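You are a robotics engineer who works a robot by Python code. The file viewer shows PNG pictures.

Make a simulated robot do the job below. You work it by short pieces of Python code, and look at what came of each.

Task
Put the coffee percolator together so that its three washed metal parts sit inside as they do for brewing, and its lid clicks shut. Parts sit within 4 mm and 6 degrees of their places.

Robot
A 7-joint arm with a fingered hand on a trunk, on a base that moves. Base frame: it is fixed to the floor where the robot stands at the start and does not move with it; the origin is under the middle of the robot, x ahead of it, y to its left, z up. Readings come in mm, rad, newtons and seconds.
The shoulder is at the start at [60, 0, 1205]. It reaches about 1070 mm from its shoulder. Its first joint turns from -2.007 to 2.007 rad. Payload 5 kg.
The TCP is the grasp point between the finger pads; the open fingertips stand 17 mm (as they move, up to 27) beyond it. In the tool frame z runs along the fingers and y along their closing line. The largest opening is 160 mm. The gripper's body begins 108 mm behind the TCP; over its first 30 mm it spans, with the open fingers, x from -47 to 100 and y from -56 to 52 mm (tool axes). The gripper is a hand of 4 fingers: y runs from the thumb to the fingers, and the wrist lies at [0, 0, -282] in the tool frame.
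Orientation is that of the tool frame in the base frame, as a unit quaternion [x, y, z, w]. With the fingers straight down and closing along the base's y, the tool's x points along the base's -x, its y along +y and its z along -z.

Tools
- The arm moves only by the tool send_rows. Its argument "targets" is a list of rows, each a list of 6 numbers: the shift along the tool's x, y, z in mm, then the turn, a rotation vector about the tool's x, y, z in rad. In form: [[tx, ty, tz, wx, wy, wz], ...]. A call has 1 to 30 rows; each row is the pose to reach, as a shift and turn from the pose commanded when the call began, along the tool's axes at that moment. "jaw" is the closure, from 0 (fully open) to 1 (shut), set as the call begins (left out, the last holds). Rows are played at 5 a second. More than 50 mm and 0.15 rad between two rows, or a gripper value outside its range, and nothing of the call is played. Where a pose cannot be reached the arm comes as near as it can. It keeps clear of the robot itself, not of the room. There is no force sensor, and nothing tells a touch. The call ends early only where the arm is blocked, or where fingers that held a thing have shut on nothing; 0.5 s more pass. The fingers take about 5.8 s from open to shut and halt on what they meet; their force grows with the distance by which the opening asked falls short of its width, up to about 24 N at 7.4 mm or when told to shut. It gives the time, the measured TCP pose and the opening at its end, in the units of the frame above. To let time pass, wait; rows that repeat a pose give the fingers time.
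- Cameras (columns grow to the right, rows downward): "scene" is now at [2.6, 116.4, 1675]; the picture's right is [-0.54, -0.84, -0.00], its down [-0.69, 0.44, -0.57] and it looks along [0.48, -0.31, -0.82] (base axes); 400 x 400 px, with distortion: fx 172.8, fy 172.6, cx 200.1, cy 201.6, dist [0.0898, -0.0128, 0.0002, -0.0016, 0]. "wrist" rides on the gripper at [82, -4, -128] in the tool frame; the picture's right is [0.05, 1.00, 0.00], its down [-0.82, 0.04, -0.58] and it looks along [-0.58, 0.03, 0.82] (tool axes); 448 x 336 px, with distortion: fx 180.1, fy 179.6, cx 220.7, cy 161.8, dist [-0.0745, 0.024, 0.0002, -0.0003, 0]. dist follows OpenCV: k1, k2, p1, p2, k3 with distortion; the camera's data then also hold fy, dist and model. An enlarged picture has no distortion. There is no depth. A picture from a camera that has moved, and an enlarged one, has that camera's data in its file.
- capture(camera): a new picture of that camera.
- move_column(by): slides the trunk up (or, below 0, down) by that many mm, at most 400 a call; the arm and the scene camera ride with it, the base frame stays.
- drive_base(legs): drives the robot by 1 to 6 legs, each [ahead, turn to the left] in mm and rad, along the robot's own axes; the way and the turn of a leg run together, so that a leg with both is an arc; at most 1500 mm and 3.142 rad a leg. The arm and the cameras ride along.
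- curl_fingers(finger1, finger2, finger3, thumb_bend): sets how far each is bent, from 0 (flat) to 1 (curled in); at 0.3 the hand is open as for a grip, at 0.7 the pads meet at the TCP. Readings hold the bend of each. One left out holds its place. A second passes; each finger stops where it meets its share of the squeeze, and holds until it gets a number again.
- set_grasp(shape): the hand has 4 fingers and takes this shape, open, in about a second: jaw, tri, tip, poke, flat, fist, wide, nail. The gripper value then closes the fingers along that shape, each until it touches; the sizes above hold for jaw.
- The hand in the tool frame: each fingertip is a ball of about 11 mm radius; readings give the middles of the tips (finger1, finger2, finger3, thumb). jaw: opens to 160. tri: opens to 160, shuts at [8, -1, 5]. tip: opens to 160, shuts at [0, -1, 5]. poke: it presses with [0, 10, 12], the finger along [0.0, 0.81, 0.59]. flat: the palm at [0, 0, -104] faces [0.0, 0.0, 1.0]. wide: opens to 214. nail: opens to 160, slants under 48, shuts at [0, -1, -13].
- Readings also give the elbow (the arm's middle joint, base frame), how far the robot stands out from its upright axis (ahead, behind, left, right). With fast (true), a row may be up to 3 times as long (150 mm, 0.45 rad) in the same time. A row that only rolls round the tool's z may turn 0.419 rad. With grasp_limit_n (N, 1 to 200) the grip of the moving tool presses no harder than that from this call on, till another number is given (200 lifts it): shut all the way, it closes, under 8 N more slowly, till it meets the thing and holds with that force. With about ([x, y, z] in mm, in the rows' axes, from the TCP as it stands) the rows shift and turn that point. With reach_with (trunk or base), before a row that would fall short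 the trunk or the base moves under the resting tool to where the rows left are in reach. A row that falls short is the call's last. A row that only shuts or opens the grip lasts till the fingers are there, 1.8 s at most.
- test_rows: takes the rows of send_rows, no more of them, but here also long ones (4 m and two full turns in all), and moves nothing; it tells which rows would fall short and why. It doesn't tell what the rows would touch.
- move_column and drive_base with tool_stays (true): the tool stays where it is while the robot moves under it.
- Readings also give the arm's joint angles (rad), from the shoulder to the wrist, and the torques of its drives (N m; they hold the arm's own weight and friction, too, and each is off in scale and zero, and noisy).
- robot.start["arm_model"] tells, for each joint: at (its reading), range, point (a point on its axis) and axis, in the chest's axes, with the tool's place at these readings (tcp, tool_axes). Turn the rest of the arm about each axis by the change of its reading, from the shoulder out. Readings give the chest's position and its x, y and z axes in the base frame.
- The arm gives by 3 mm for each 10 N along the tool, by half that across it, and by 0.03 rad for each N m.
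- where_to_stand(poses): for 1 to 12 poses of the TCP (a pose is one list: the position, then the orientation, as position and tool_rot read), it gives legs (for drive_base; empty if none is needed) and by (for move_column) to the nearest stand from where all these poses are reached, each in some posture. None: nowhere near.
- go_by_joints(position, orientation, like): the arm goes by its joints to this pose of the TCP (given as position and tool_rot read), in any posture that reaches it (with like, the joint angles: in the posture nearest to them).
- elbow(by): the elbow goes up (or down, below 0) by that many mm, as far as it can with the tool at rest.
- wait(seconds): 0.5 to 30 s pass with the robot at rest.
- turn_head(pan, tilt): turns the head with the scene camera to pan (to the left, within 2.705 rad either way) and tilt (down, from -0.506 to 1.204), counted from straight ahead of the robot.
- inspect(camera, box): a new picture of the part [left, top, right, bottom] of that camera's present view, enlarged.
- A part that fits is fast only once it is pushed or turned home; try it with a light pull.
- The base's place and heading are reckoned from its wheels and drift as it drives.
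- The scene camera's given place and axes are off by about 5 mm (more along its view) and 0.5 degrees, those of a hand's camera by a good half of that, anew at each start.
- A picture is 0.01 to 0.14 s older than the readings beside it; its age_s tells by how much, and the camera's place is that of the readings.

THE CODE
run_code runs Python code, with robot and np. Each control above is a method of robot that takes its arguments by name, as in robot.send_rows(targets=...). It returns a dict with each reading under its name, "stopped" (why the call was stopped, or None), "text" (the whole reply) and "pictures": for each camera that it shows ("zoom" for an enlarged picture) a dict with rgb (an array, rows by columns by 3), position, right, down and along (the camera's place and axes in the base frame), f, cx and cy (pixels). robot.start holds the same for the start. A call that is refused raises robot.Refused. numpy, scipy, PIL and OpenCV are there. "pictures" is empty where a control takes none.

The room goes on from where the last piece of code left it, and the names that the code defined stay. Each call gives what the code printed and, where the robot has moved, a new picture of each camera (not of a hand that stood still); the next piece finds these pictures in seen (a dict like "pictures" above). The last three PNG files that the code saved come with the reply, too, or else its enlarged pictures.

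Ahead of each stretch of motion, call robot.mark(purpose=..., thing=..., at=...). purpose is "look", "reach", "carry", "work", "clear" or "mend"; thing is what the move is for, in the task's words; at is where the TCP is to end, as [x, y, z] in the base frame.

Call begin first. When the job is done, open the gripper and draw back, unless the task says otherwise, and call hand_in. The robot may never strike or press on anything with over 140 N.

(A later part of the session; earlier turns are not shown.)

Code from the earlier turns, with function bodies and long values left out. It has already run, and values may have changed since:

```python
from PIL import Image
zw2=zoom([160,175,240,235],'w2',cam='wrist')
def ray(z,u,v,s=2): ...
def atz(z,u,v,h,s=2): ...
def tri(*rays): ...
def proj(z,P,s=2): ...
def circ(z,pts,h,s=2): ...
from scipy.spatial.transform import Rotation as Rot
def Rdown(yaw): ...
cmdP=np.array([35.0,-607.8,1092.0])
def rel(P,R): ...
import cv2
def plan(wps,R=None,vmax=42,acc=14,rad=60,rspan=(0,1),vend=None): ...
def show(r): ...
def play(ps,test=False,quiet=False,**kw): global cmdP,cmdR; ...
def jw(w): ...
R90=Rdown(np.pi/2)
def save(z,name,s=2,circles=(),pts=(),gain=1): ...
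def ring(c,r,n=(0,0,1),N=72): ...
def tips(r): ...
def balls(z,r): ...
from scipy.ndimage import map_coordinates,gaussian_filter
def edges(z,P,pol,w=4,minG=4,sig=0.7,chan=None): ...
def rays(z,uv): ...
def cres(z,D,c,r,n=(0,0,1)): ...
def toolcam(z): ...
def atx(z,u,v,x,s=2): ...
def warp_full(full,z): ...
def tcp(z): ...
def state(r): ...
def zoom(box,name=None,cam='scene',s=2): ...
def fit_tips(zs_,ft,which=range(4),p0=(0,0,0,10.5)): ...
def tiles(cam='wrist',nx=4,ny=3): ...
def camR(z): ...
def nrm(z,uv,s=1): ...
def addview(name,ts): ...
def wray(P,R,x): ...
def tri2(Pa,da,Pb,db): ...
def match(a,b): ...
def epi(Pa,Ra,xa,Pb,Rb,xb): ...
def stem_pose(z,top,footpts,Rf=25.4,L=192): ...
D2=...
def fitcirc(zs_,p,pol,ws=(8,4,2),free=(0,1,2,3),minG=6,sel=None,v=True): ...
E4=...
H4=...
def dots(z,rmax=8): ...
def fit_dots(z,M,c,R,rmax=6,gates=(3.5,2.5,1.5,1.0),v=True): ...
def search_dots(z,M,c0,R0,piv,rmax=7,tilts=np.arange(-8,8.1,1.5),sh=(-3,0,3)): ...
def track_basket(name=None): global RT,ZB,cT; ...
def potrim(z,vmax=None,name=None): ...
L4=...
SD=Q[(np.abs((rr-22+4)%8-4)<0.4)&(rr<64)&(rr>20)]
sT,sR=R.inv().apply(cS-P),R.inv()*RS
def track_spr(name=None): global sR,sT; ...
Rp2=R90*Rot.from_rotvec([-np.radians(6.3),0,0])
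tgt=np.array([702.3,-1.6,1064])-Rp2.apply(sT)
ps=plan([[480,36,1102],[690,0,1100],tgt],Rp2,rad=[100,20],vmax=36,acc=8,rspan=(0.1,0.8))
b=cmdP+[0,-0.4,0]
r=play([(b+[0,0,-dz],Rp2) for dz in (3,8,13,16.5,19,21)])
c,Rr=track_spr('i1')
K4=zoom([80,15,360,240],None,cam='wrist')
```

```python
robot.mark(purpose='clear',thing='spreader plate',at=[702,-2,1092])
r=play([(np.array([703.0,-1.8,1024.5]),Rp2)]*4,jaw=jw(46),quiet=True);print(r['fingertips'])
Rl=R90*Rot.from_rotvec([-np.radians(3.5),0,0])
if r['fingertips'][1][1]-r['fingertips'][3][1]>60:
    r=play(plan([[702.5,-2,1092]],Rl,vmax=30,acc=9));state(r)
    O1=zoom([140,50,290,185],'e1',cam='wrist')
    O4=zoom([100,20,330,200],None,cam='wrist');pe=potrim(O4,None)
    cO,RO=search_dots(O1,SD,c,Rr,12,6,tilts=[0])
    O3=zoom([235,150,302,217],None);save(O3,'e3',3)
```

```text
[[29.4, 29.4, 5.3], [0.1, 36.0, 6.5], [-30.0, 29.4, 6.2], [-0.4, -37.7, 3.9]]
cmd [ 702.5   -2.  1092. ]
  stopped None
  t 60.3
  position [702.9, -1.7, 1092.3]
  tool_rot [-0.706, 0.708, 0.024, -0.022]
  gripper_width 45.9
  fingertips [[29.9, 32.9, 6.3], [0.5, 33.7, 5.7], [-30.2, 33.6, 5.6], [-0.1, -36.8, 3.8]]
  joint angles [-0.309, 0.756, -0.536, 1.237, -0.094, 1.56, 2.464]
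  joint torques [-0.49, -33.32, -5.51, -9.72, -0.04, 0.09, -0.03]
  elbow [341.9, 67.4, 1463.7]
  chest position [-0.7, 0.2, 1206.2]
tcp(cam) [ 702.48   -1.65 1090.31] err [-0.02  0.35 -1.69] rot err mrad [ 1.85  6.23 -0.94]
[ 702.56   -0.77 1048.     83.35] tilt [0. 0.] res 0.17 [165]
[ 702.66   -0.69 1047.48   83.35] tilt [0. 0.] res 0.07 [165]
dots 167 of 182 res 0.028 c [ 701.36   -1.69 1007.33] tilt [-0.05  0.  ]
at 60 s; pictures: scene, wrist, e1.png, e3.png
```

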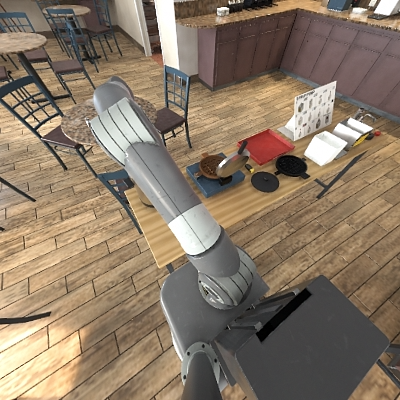

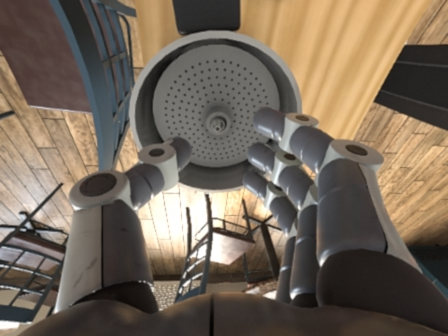

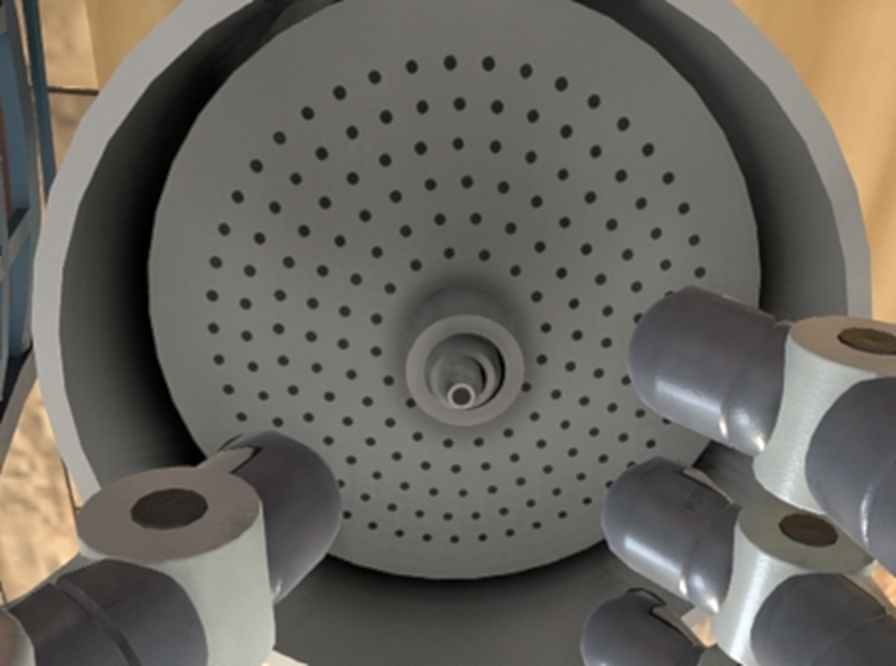

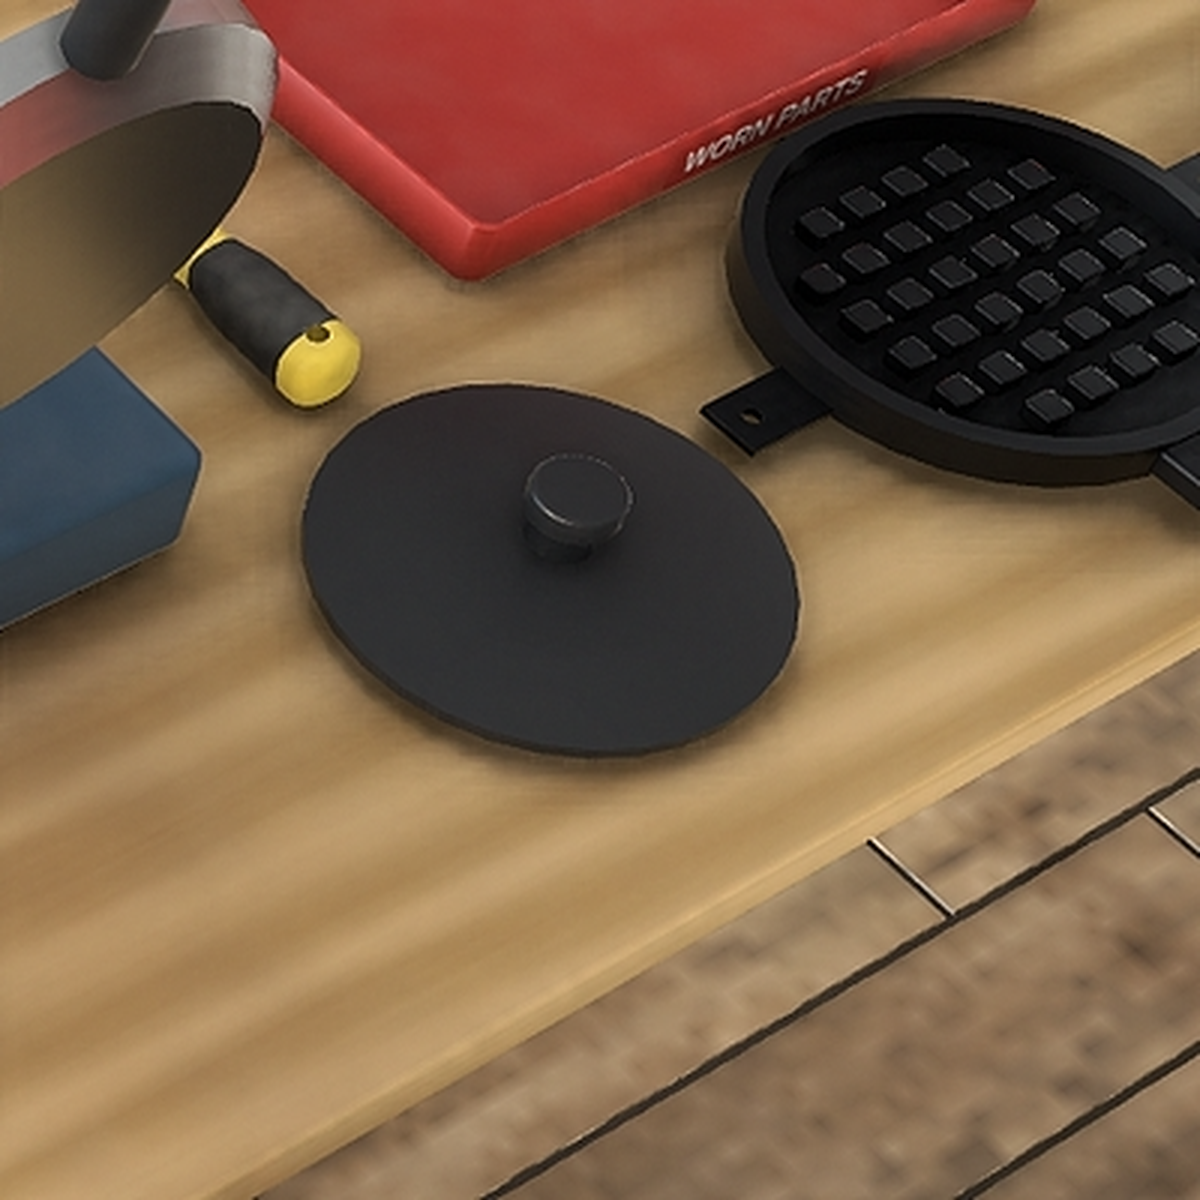

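```python
print('knob',tri(ray(zw2,429,430),ray(O3,579,491,3)))
lp=[(303,530),(345,433),(490,384),(660,425),(770,520),(799,600),(740,710),(610,750),(450,718),(335,620)]
for h in [812,816,820]: print(h,circ(O3,lp,h,3),circ(zw2,[(144,300),(215,172),(430,115),(640,180),(734,330),(650,465),(450,516),(240,460)],h))
for h in [845,850,855]:print(h,atz(O3,579,491,h,3),atz(zw2,429,430,h))
ps=plan([[480,-100,1095],[315,-290,1030],[315,-540,960],[421,-662,905]],Rl,rad=100,vmax=44,acc=12)
for p_,R_ in ps: print(p_)
play(ps+[(np.array([421,-662,835.]),Rl)],test=True)
```

```text
knob (array([ 425.57, -660.99,  847.37]), [np.float64(2.4621987969190218), np.float64(2.4621987969189307)])
812 (array([ 422.99, -656.88,   89.44]), np.float64(1.0532734249389222)) (array([ 427.56, -663.09,   91.74]), np.float64(1.3718041132533472))
816 (array([ 421.04, -653.29,   89.02]), np.float64(1.0483926398358818)) (array([ 422.92, -662.6 ,   90.84]), np.float64(1.3583649365281047))
820 (array([ 419.09, -649.7 ,   88.61]), np.float64(1.0435118553061358)) (array([ 418.28, -662.11,   89.94]), np.float64(1.3449257586591585))
845 [ 424.63 -660.37  845.  ] [ 432.07 -662.72  845.  ]
850 [ 422.09 -655.69  850.  ] [ 425.7  -662.06  850.  ]
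855 [ 419.55 -651.01  855.  ] [ 419.33 -661.41  855.  ]
[ 691.78   -6.72 1092.14]
[ 670.35  -16.16 1092.43]
[ 638.19  -30.32 1092.87]
[ 598.89  -47.63 1093.4 ]
[ 559.67  -65.12 1093.8 ]
[ 521.8   -85.26 1092.33]
[ 486.17 -108.85 1088.29]
[ 453.29 -135.64 1081.68]
[ 423.54 -165.22 1072.64]
[ 396.16 -196.54 1061.97]
[ 369.22 -228.19 1051.18]
[ 346.27 -262.63 1039.9 ]
[ 329.26 -300.22 1028.16]
[ 318.92 -340.12 1016.25]
[ 315.09 -381.19 1004.47]
[ 315.   -422.55  992.89]
[ 315.7  -463.85  981.18]
[ 321.77 -504.43  968.63]
[ 334.29 -543.23  955.3 ]
[ 353.07 -579.25  941.52]
[ 377.37 -611.78  927.64]
[ 399.18 -636.89  916.32]
[ 413.73 -653.63  908.77]
[ 421. -662.  905.]
25 every row is in reach
fingertips at the last pose, as now bent (base frame): [[388.0, -692.0, 831.0], [388.0, -662.0, 831.0], [388.0, -632.0, 831.0], [457.0, -662.0, 829.0]]
at 60 s; pictures: scene, wrist
```

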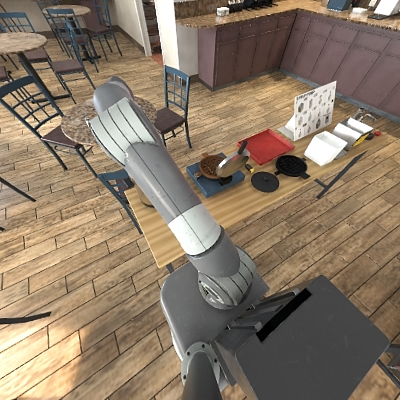

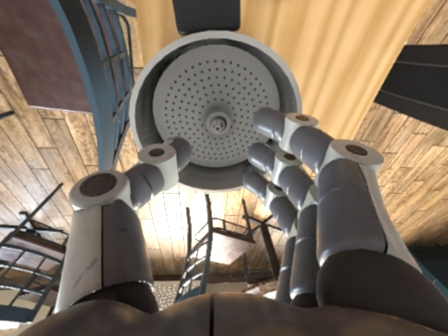

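```python
ps=plan([[470,-100,1095],[303,-290,1030],[303,-540,960],[423,-661,897]],Rl,rad=100,vmax=44,acc=12)
if play(ps,test=True):
    robot.mark(purpose='reach',thing='percolator lid',at=[424,-661,836])
    r=play(ps,jaw=jw(64));state(r)
    Q1=zoom([130,30,310,195],None,cam='wrist');save(Q1,'i1',gain=1.6)
    Q2=zoom([180,90,256,147],None,cam='wrist');save(Q2,'i2',gain=1.8)
```

```text
24 every row is in reach
fingertips at the last pose, as now bent (base frame): [[390.0, -691.0, 893.0], [390.0, -661.0, 893.0], [390.0, -631.0, 893.0], [459.0, -661.0, 891.0]]
cmd [ 423. -661.  897.]
  stopped None
  t 65.5
  position [421.8, -659.1, 895.5]
  tool_rot [-0.706, 0.708, 0.023, -0.023]
  gripper_width 63.1
  fingertips [[29.7, 41.7, 5.3], [0.5, 42.1, 5.9], [-29.8, 41.8, 6.1], [0.1, -43.9, 4.0]]
  joint angles [0.86, 1.328, -0.6, 0.667, 0.105, 1.524, 1.482]
  joint torques [-0.19, -41.15, -5.26, -8.74, -0.18, -0.01, 0.01]
  elbow [294.0, -308.1, 1266.0]
  chest position [-0.9, -0.0, 1206.3]
tcp(cam) [ 421.99 -661.53  896.2 ] err [-1.01 -0.53 -0.8 ] rot err mrad [ 1.95  4.81 -1.34]
at 65 s; pictures: scene, wrist, i1.png, i2.png
```

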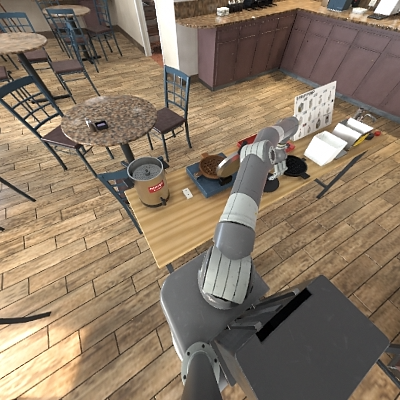

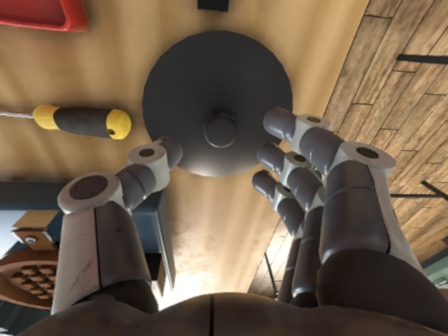

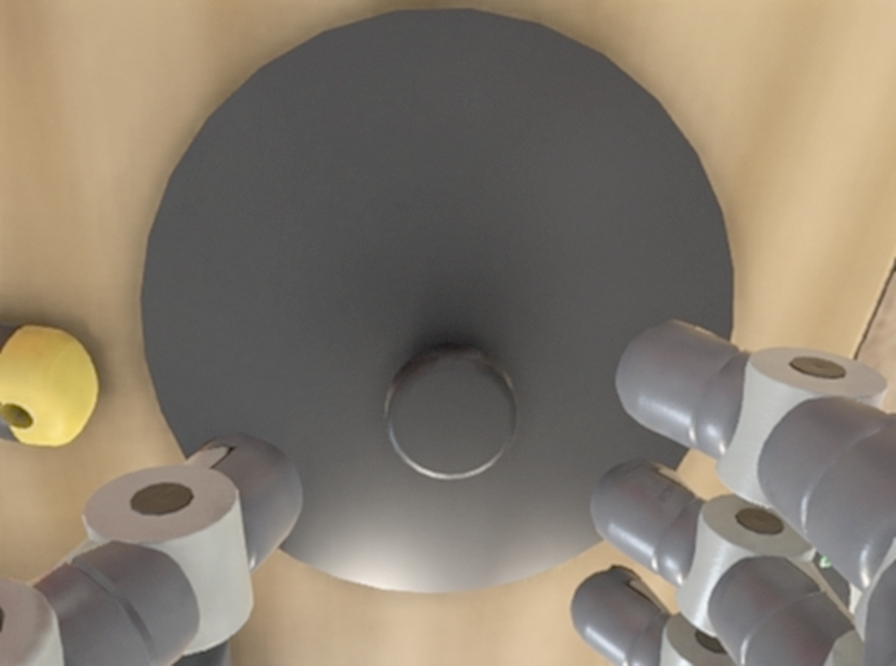

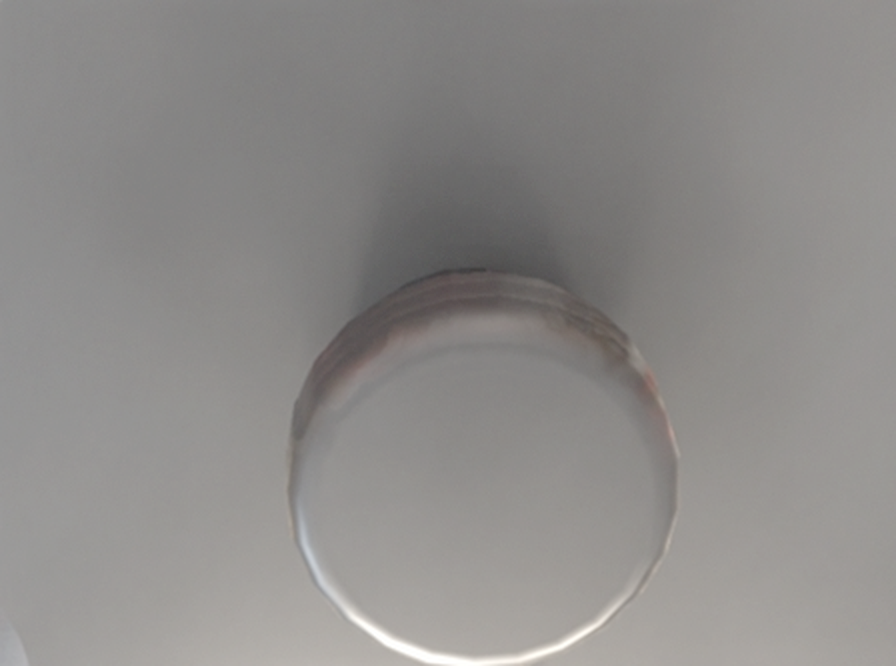

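```python
c0=circ(Q1,[(141,300),(210,115),(440,8),(660,110),(734,280),(440,592),(175,460)],816)[0]
ld=fitcirc([Q1],[c0[0],c0[1],816,c0[2]],1,ws=(4,2),free=(0,1,3))
ld2=fitcirc([Q1,zw2],ld,1,ws=(8,4,2),sel=lambda i,e:e[:,1]>(150 if i==1 else -1))
ld3=fitcirc([Q1,O3],ld,1,ws=(8,4,2),sel=lambda i,e:e[:,1]<(200 if i==1 else 1000))
print('knob',tri(ray(zw2,429,431),ray(Q2,483,505)),tri(ray(O3,579,491,3),ray(Q2,483,505)))
k=ld2[:2]
def side(z,u,v,rad,s=2):
    o,d=ray(z,u,v,s);a=d[:2]@d[:2];b=2*d[:2]@(o[:2]-k);c=(o[:2]-k)@(o[:2]-k)-rad**2
    return o+d*(-b-np.sqrt(b*b-4*a*c))/2/a
print('cap r',circ(Q2,[(288,500),(305,567),(365,635),(480,668),(605,625),(665,552),(679,470)],848))
print('cap lower edge',side(Q2,480,272,19),side(zw2,430,368,19),'neck base',side(zw2,437,337,13.5),side(Q2,465,267,13.5))
z_=dict(zw2);save(z_,'i1',3,gain=2.0)
```

```text
[ 419.03 -659.8   816.     90.69] tilt [0. 0.] res 0.11 [146]
[ 419.33 -661.5   820.47   88.87] tilt [0. 0.] res 0.16 [147, 124]
[ 418.69 -657.58  810.74   93.07] tilt [0. 0.] res 0.18 [148, 99]
knob (array([ 419.09, -661.12,  855.71]), [np.float64(0.2518510705916571), np.float64(0.25185107059179446)]) (array([ 420.44, -656.85,  849.38]), [np.float64(2.0237681042901743), np.float64(2.023768104290254)])
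cap r (array([ 418.36, -657.67,   18.44]), np.float64(0.06360575292364601))
cap lower edge [ 420.08 -680.48  850.42] [ 400.33 -661.43  848.18] neck base [ 405.84 -661.17  831.96] [ 420.19 -674.97  834.12]
at 65 s; pictures: i1.png
```

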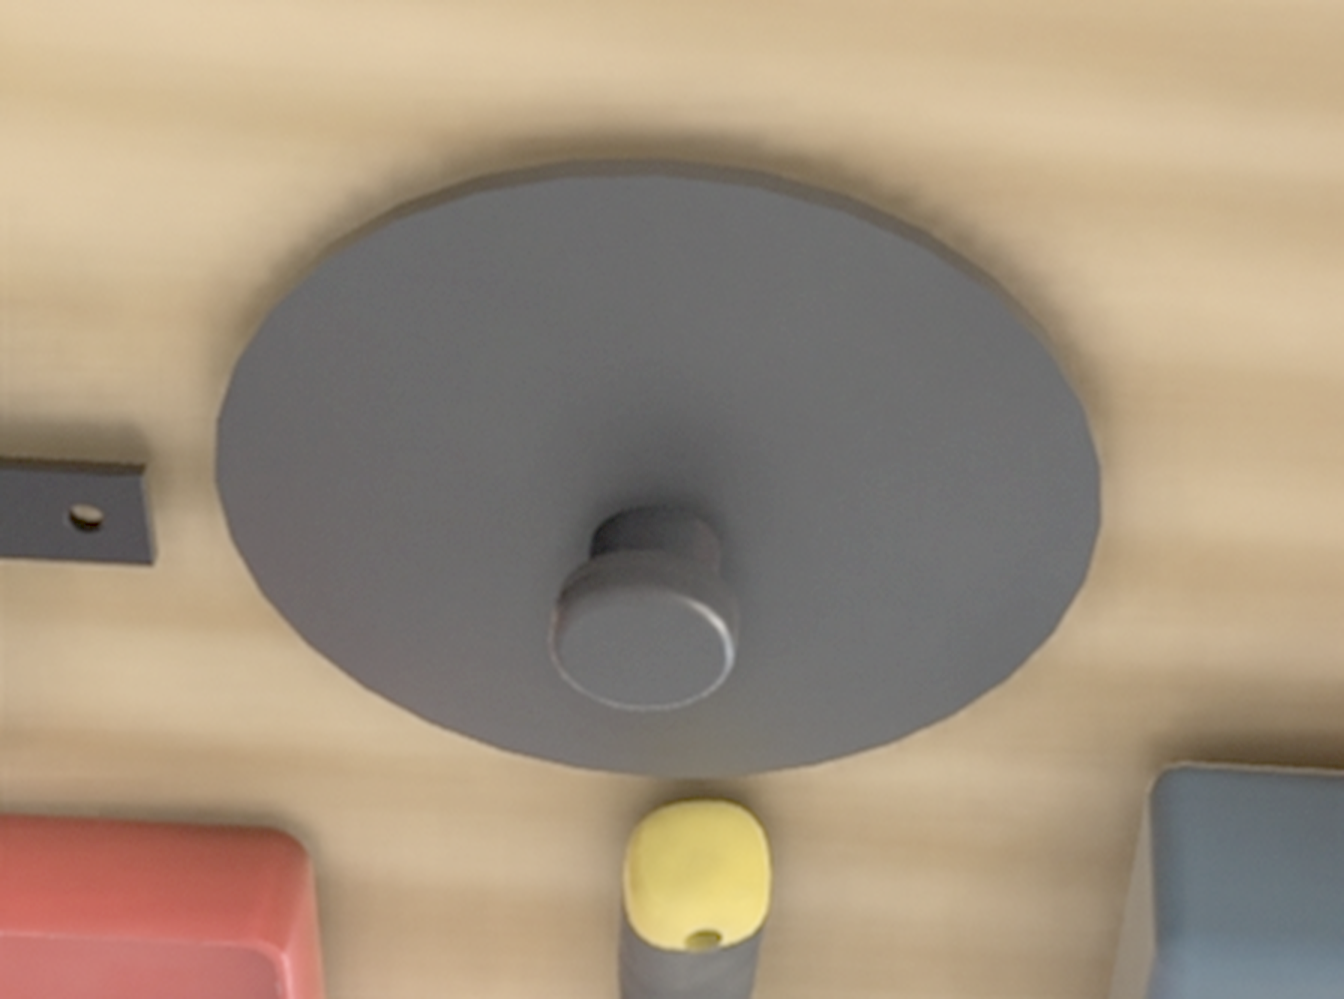

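```python
r=play(plan([[421.0,-660.7,846.5]],Rl,vmax=18,acc=7));P,R=state(r)
Q3=zoom([100,25,340,225],None,cam='wrist')
l=fitcirc([Q3],ld2,1,ws=(6,3,2),free=(0,1,2),minG=10)
l5=fitcirc([Q3],l,1,ws=(3,2),free=(0,1,2,4,5),minG=10)
print('grip in tool',R.inv().apply(l[:3]+[0,0,21]-P))
save(Q3,'i1',gain=1.6,circles=[ring(l[:3],l[3]),ring(l[:3]+[0,0,33.5],17.7,N=30)])
```

```text
cmd [ 421.  -660.7  846.5]
  stopped None
  t 66.9
  position [422.2, -660.4, 847.5]
  tool_rot [-0.706, 0.707, 0.021, -0.023]
  gripper_width 63.1
  fingertips [[29.7, 41.7, 5.3], [0.5, 42.1, 5.9], [-29.8, 41.8, 6.1], [0.1, -43.9, 4.0]]
  joint angles [0.871, 1.4, -0.583, 0.644, 0.14, 1.452, 1.517]
  joint torques [-0.11, -41.04, -5.38, -8.16, -0.15, -0.05, -0.01]
  elbow [292.6, -311.3, 1236.1]
  chest position [-0.8, 0.1, 1206.3]
tcp(cam) [ 421.43 -661.39  846.37] err [ 0.43 -0.69 -0.13] rot err mrad [-3.01  2.68  0.24]
[ 419.1  -662.24  819.22   88.87] tilt [0. 0.] res 0.10 [117]
[ 419.01 -662.25  819.21   88.87] tilt [-0.18  0.  ] res 0.09 [116]
grip in tool [0.83 1.93 6.29]
at 67 s; pictures: scene, wrist, i1.png
```

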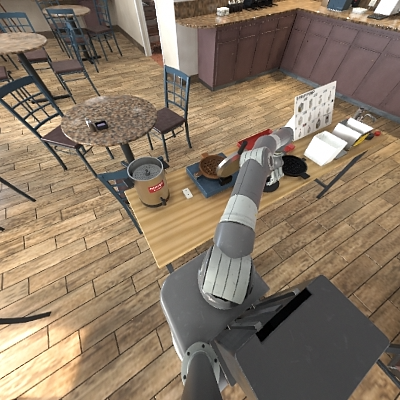

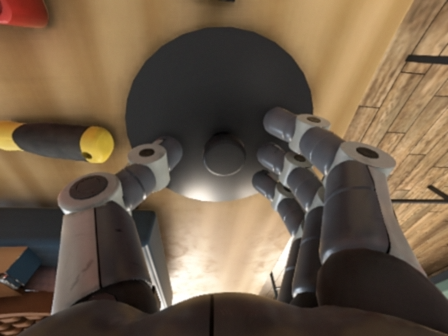

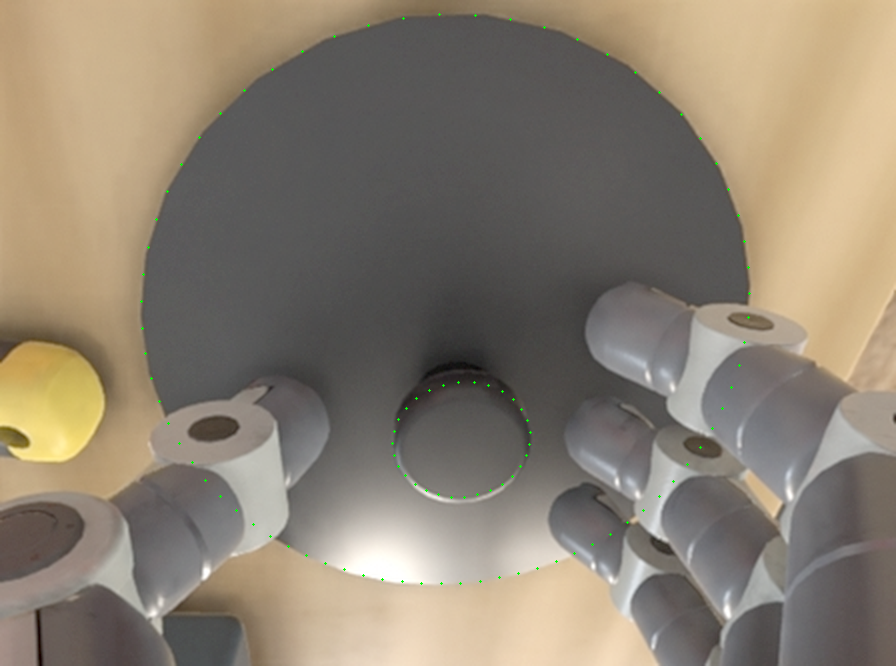

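```python
b=cmdP+[-0.8,-0.5,-3.0]
r=play([(b,Rl)]*9,jaw=1.0,grasp_limit_n=20);P,R=state(r)
lT,lN=R.inv().apply(l[:3]-P),R.inv().apply([0,0,1])
def track_lid(name=None,ws=(8,4,2),minG=8):
    global lT,lN,ZL
    ZL=z_=zoom([100,15,340,225],None,cam='wrist');P,R=tcp(z_);n=R.apply(lN)
    l=fitcirc([z_],[*(P+R.apply(lT)),88.87,n[0]/n[2],n[1]/n[2]],1,ws=ws,free=(0,1,2,4,5),minG=minG)
    n=np.array([l[4],l[5],1]);n/=np.linalg.norm(n);lT,lN=R.inv().apply(l[:3]-P),R.inv().apply(n)
    print(' in tool',lT,'axis deg',np.degrees(-lN[:2]))
    if name: save(z_,name,gain=1.6,circles=[ring(l[:3],l[3],n),ring(l[:3]+34.5*n,17.7,n,N=30)])
    return l
track_lid('i0')
if 18<r['fingertips'][1][1]-r['fingertips'][3][1]-23<36:
    robot.mark(purpose='carry',thing='percolator lid',at=[702,-1,1076])
    r=play(plan([cmdP+[0,0,26]],vmax=10,acc=4));state(r)
    track_lid('i1')
```

```text
cmd [ 420.2 -661.2  843.5]
  stopped None
  t 69.2
  position [419.7, -660.7, 844.3]
  tool_rot [-0.706, 0.707, 0.02, -0.022]
  gripper_width 20.6
  fingertips [[30.2, 10.8, 5.8], [0.5, 31.1, 7.1], [-29.5, 11.0, 6.1], [0.3, -26.3, 3.6]]
  joint angles [0.874, 1.401, -0.581, 0.648, 0.145, 1.442, 1.515]
  joint torques [-0.01, -38.11, -5.91, -7.54, -0.44, 0.16, -0.05]
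  elbow [291.3, -309.3, 1237.3]
  chest position [-0.9, -0.0, 1206.3]
tcp(cam) [ 418.93 -662.6   842.68] err [-1.27 -1.4  -0.82] rot err mrad [-3.93  1.26  0.06]
[ 416.51 -662.46  818.18   88.87] tilt [-0.06 -0.24] res 0.10 [135]
 in tool [-0.24  0.89 24.6 ] axis deg [-0.47 -3.63]
cmd [ 420.2 -661.2  869.5]
  stopped None
  t 70.5
  position [420.5, -661.9, 870.5]
  tool_rot [0.707, -0.707, -0.021, 0.023]
  gripper_width 17.2
  fingertips [[30.1, 0.6, 3.4], [0.2, 33.6, 6.4], [-29.5, 0.4, 3.5], [-0.3, -20.8, 2.0]]
  joint angles [0.866, 1.36, -0.59, 0.668, 0.126, 1.473, 1.499]
  joint torques [0.26, -41.23, -6.13, -8.93, -0.28, 0.11, -0.05]
  elbow [293.9, -306.1, 1252.8]
  chest position [-0.8, -0.1, 1206.3]
tcp(cam) [ 420.75 -661.79  869.23] err [ 0.55 -0.59 -0.27] rot err mrad [-2.3   2.79 -0.13]
[ 415.24 -661.47  845.29   88.87] tilt [-1.75 -0.17] res 0.11 [135]
 in tool [-0.38  3.97 24.24] axis deg [-0.3 -5.4]
at 71 s; pictures: scene, wrist, i0.png, i1.png
```

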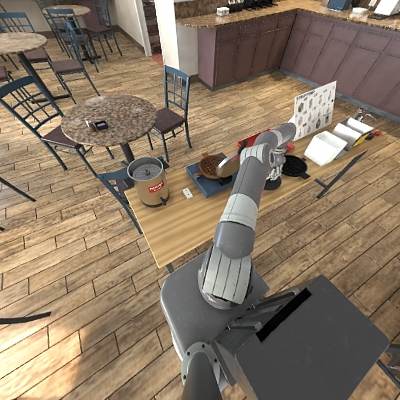

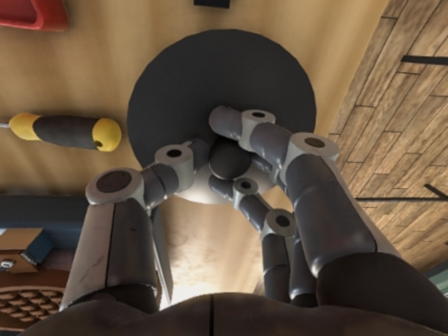

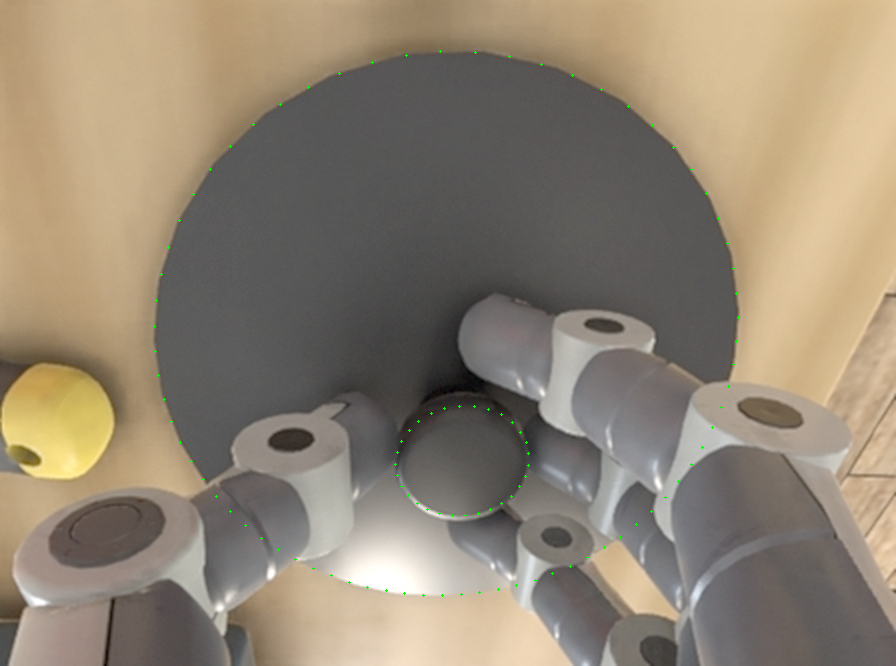

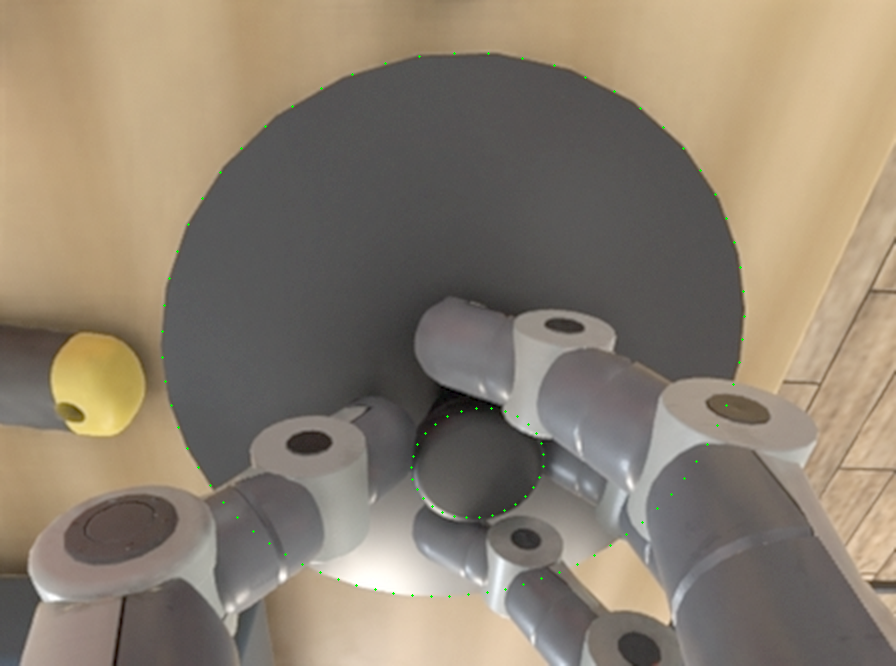

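```python
Rl2=R90*Rot.from_rotvec([-np.radians(4.8),0,0])
tgt=np.array([701.8,-1.0,1076])-Rl2.apply(lT);print(tgt)
ps=plan([[300,-545,975],[300,-280,1050],[470,-100,1120],[694,-6,1120],tgt],Rl2,rad=[100,100,100,20],vmax=38,acc=8,rspan=(0.3,0.9))
for p_,R_ in ps:
    q=p_+R_.apply(lT);print(q,'%.0f'%np.hypot(q[0]-702,q[1]))
if play(ps,test=True):
    r=play(ps);state(r)
    l=track_lid('i1')
    K4=zoom([100,15,340,200],'e2',cam='wrist')
    K3=zoom([108,128,178,198],'e3')
```

```text
[ 707.79   -1.38 1099.83]
[ 410.   -656.23  849.71] 718
[ 400.51 -647.04  858.05] 714
[ 386.26 -633.27  870.56] 708
[ 367.26 -614.9   887.23] 700
[ 345.07 -592.63  906.94] 692
[ 325.86 -567.12  925.76] 681
[ 310.87 -537.97  943.07] 665
[ 300.7  -505.76  958.33] 646
[ 295.5  -471.39  971.2 ] 622
[ 294.55 -435.87  981.82] 597
[ 294.51 -400.16  991.94] 571
[ 294.73 -364.47 1002.08] 547
[ 298.65 -329.11 1012.53] 521
[ 307.75 -294.82 1023.27] 492
[ 322.04 -262.39 1034.06] 462
[ 341.15 -232.46 1044.69] 429
[ 364.36 -205.44 1054.95] 395
[ 388.84 -179.48 1065.05] 361
[ 413.79 -153.85 1074.82] 327
[ 440.85 -129.85 1082.97] 292
[ 470.06 -107.91 1089.2 ] 256
[ 501.17  -88.22 1093.47] 219
[ 533.91  -70.99 1095.72] 182
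[ 567.84  -56.07 1096.16] 145
[ 602.02  -41.71 1096.17] 108
[ 636.22  -27.35 1096.17] 71
[ 665.04  -15.26 1096.17] 40
[ 686.15   -6.64 1092.12] 17
[ 697.39   -2.49 1082.28] 5
[ 701.8   -1.  1076. ] 1
30 every row is in reach
fingertips at the last pose, as now bent (base frame): [[707.0, -31.0, 1097.0], [675.0, -1.0, 1095.0], [707.0, 29.0, 1097.0], [729.0, -1.0, 1096.0]]
cmd [ 707.79   -1.38 1099.83]
  stopped None
  t 77.0
  position [709.4, -0.8, 1099.8]
  tool_rot [0.707, -0.706, -0.03, 0.03]
  gripper_width 12.5
  fingertips [[31.0, -1.3, 1.5], [0.2, 33.6, 6.4], [-29.6, -1.5, 2.6], [-0.2, -19.5, 3.1]]
  joint angles [-0.29, 0.782, -0.525, 1.166, -0.131, 1.637, 2.443]
  joint torques [-0.18, -34.4, -5.52, -10.15, -0.05, 0.16, 0.01]
  elbow [349.4, 69.1, 1453.6]
  chest position [-1.2, 0.8, 1205.0]
tcp(cam) [ 707.7    -2.53 1100.3 ] err [-0.09 -1.15  0.47] rot err mrad [-0.23  2.4   0.03]
[ 701.11   -2.14 1075.84   88.87] tilt [ 0.05 -0.04] res 0.11 [119]
 in tool [-0.39  4.45 24.94] axis deg [-0.05 -4.88]
at 77 s; pictures: scene, wrist, i1.png, e2.png, e3.png
```

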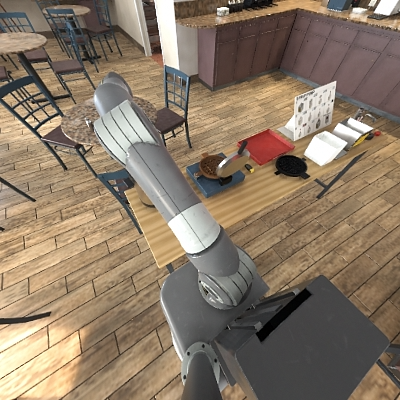

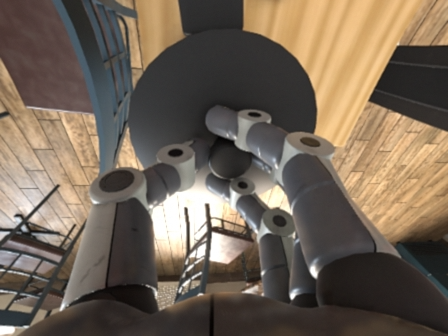

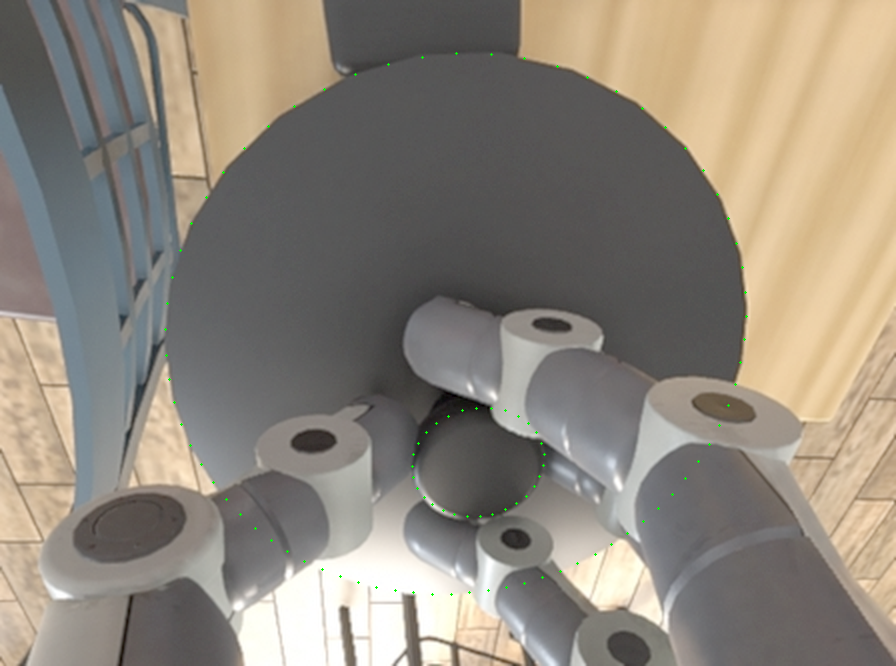

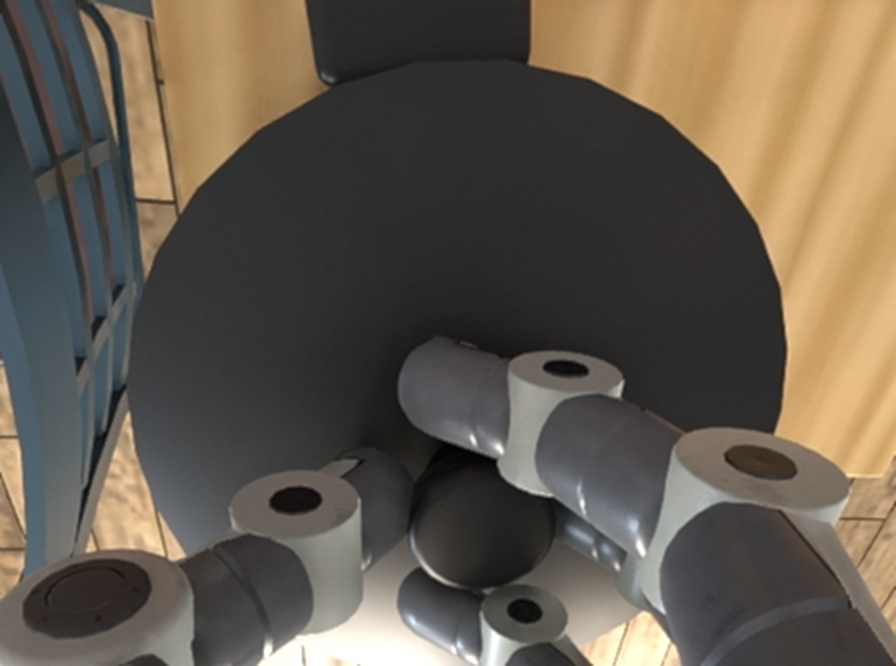

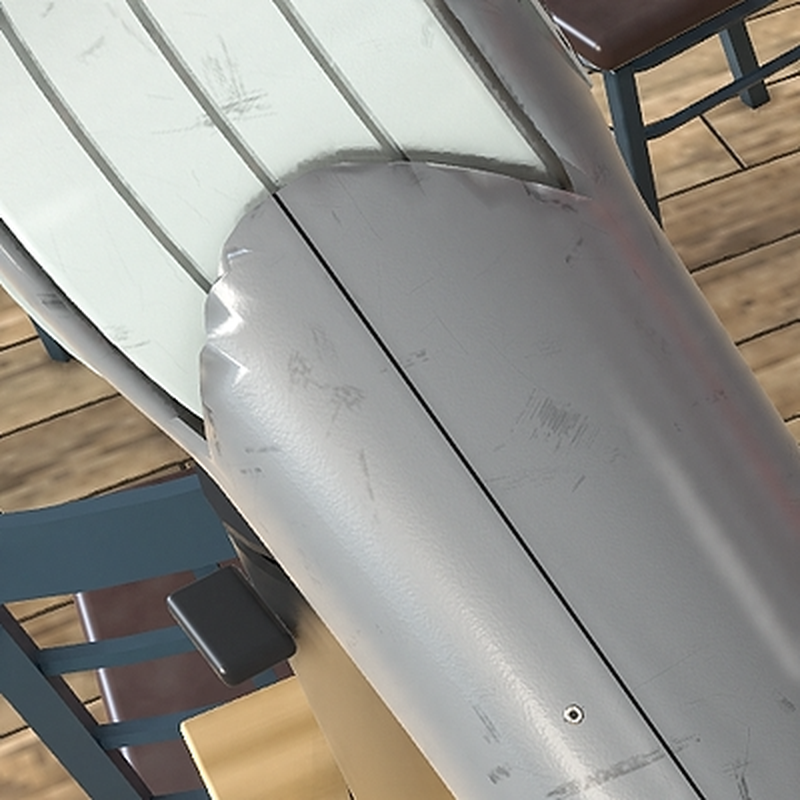

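```python
def rect(z,h,x0=660,x1=745,y0=-122,y1=-82,k=8):
    X,Y=np.meshgrid(np.arange(x0,x1,1/k),np.arange(y0,y1,1/k))
    uv=proj(z,np.c_[X.ravel(),Y.ravel(),np.full(X.size,h)],1).reshape(*X.shape,2).astype(np.float32)
    return cv2.remap(z['rgb'],uv[...,0],uv[...,1],cv2.INTER_CUBIC)
K5=zoom([165,0,260,60],None,cam='wrist')
ims=[]
for nm,z_,pc in [('D',D2,(701.7,-0.6)),('H',H4,(702.25,-0.7)),('L',L4,(702.27,-2.1)),('O',O4,(702.66,-0.69)),('E',E4,(703.45,-0.42)),('now',K5,(0,0))]:
    im=rect(z_,1025);g=im.mean(2)[int(17*8):int(22*8)].mean(0);d=np.gradient(gaussian_filter(g,3))
    a,b=660+d.argmin()/8,660+d.argmax()/8;print(nm,a,b,b-a,(a+b)/2-pc[0])
    im=(255*(im/255.)**.6).astype(np.uint8);cv2.putText(im,nm,(5,30),0,1,(255,0,0),2);ims.append(im)
Image.fromarray(np.vstack([np.hstack(ims[i:i+2]) for i in (0,2,4)])).save('h.png')
```

```text
D 684.625 742.625 58.0 11.924999999999955
H 660.0 660.0 0.0 -42.25
L 685.875 662.125 -23.75 -28.269999999999982
O 686.0 660.25 -25.75 -29.534999999999968
E 660.0 660.0 0.0 -43.450000000000045
now 685.625 669.875 -15.75 677.75
at 77 s; pictures: h.png
```

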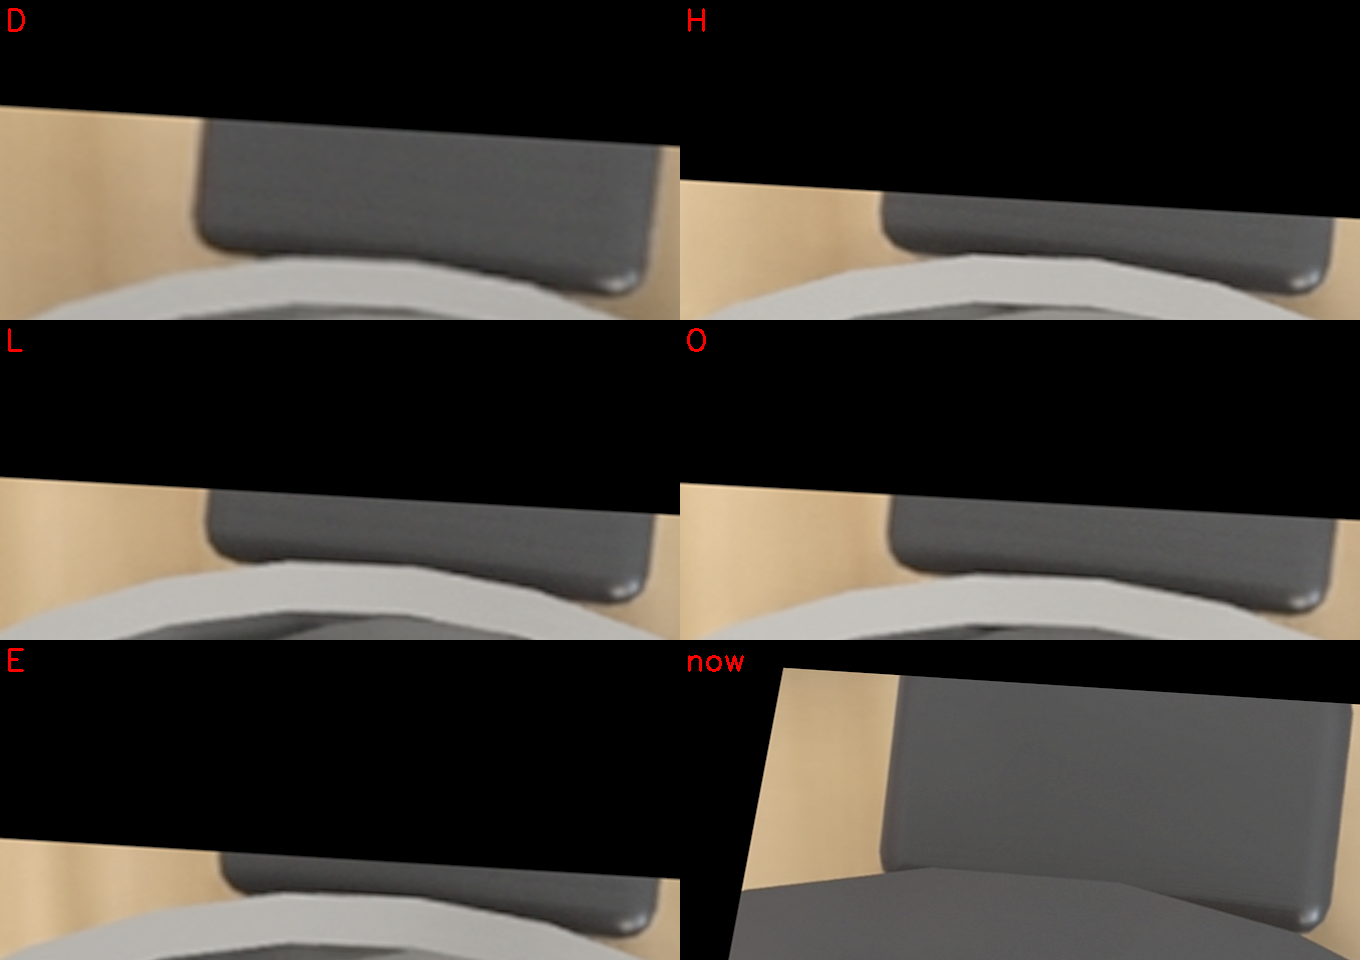

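```python
b=cmdP+[0.9,0.7,0]
r=play([(b+[0,0,-dz],Rl2) for dz in (3,7,11,14,17,20,22)]);state(r)
l=track_lid('i1',ws=(4,2))
K5=zoom([160,0,265,60],None,cam='wrist');im=(255*(rect(K5,1025)/255.)**.6).astype(np.uint8)
Image.fromarray(np.vstack([ims[3],im])).save('h.png')
K3=zoom([108,140,175,207],'e3')
```

```text
cmd [ 708.69   -0.68 1077.83]
  stopped None
  t 78.7
  position [709.3, -1.1, 1082.7]
  tool_rot [-0.706, 0.707, 0.026, -0.026]
  gripper_width 11.2
  fingertips [[31.0, -1.3, 1.5], [0.2, 33.6, 6.4], [-29.6, -1.5, 2.6], [0.7, -20.0, 3.8]]
  joint angles [-0.279, 0.787, -0.497, 1.194, -0.115, 1.571, 2.475]
  joint torques [-0.45, -27.46, -2.87, -6.39, 0.17, 0.48, -0.02]
  elbow [351.8, 66.8, 1452.9]
  chest position [0.4, -0.1, 1205.1]
tcp(cam) [ 708.48   -2.06 1081.5 ] err [-0.21 -1.38  3.68] rot err mrad [ 0.44 -8.3   1.  ]
[ 701.72   -1.71 1056.87   88.87] tilt [ 0.1  -0.14] res 0.11 [118]
 in tool [-0.35  4.88 25.07] axis deg [-0.11 -4.22]
at 79 s; pictures: scene, wrist, i1.png, h.png, e3.png
```

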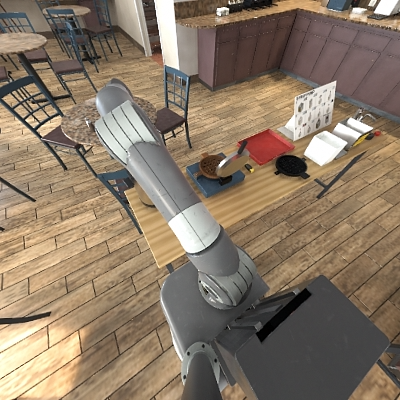

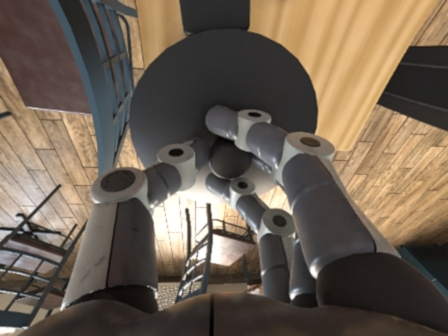

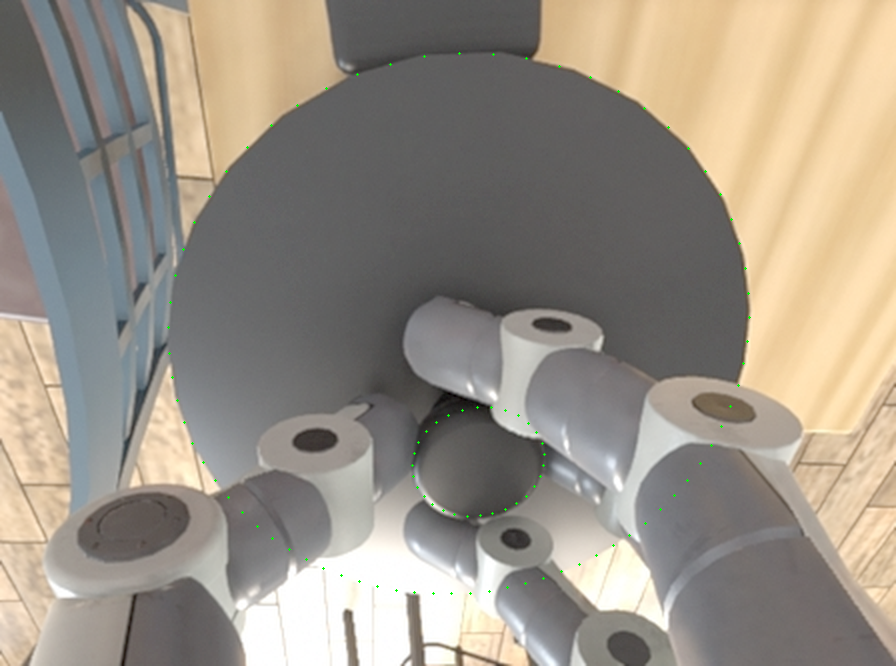

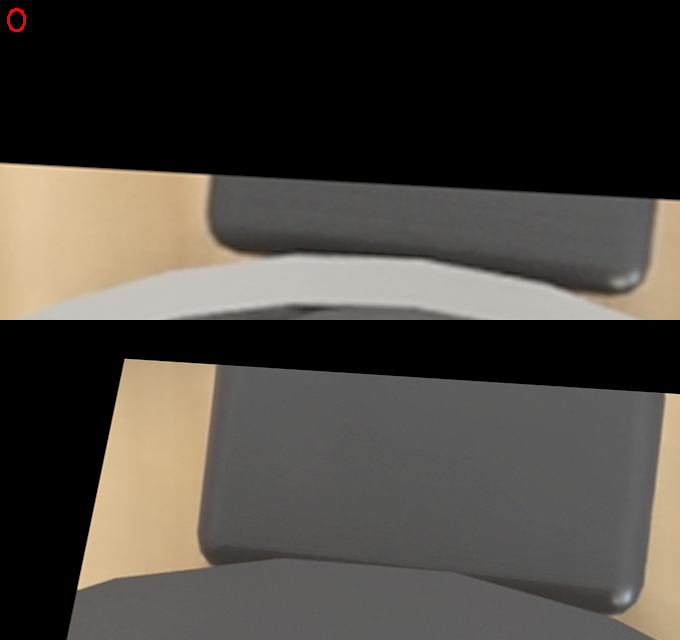

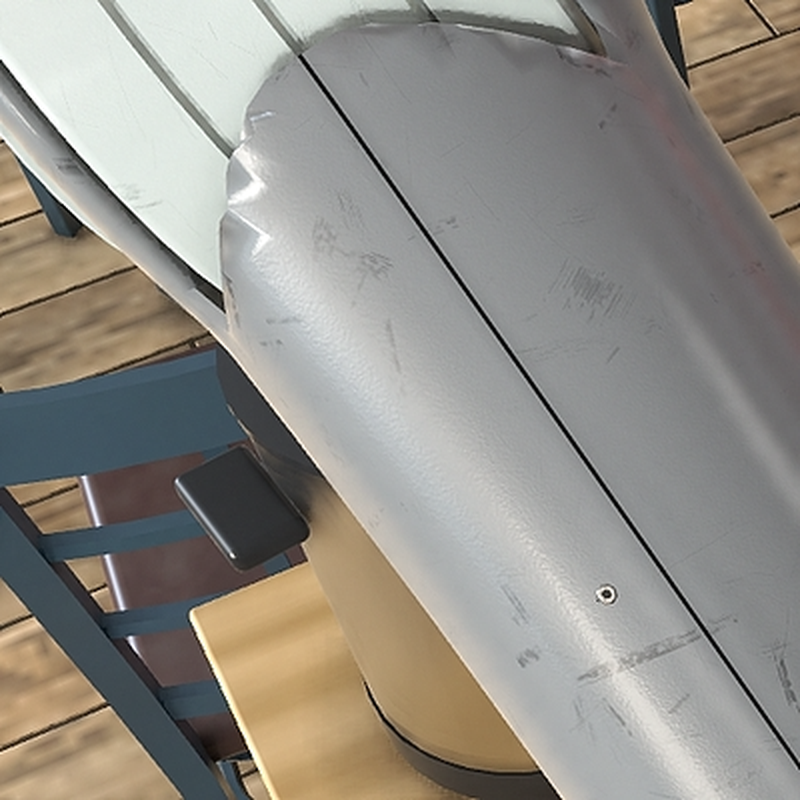

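```python
def sliver():
    z_=zoom([108,140,175,207]);im=z_['rgb'][160:270,85:175];im=(255*(im/255.)**.5).astype(np.uint8)
    return np.array(Image.fromarray(im).resize((540,660),Image.LANCZOS))
s0=sliver()
robot.mark(purpose='work',thing='percolator lid',at=[709,-1,1076])
b=cmdP.copy()
r=play([(b+[0,0,-dz],Rl2) for dz in (2,4,6,8)]);state(r)
l=track_lid('i1',ws=(4,2))
s1=sliver();Image.fromarray(np.hstack([s0,s1])).save('h.png')
```

```text
cmd [ 708.69   -0.68 1069.83]
  stopped None
  t 79.8
  position [710.3, -1.8, 1079.8]
  tool_rot [-0.707, 0.707, 0.023, -0.023]
  gripper_width 11.6
  fingertips [[29.8, -1.5, 3.3], [0.2, 33.6, 6.4], [-29.6, -1.5, 2.6], [-0.4, -18.9, 3.0]]
  joint angles [-0.281, 0.785, -0.497, 1.203, -0.106, 1.553, 2.48]
  joint torques [-0.44, -20.12, -1.18, -2.44, 0.2, 1.11, -0.09]
  elbow [350.7, 63.8, 1452.5]
  chest position [0.0, -0.2, 1205.1]
tcp(cam) [ 708.56   -2.29 1079.02] err [-0.13 -1.61  9.2 ] rot err mrad [  0.85 -17.03   0.17]
[ 701.21   -1.96 1055.08   88.87] tilt [ 0.03 -0.32] res 0.12 [117]
 in tool [-0.31  5.73 24.38] axis deg [-0.27 -3.79]
at 80 s; pictures: scene, wrist, i1.png, h.png
```

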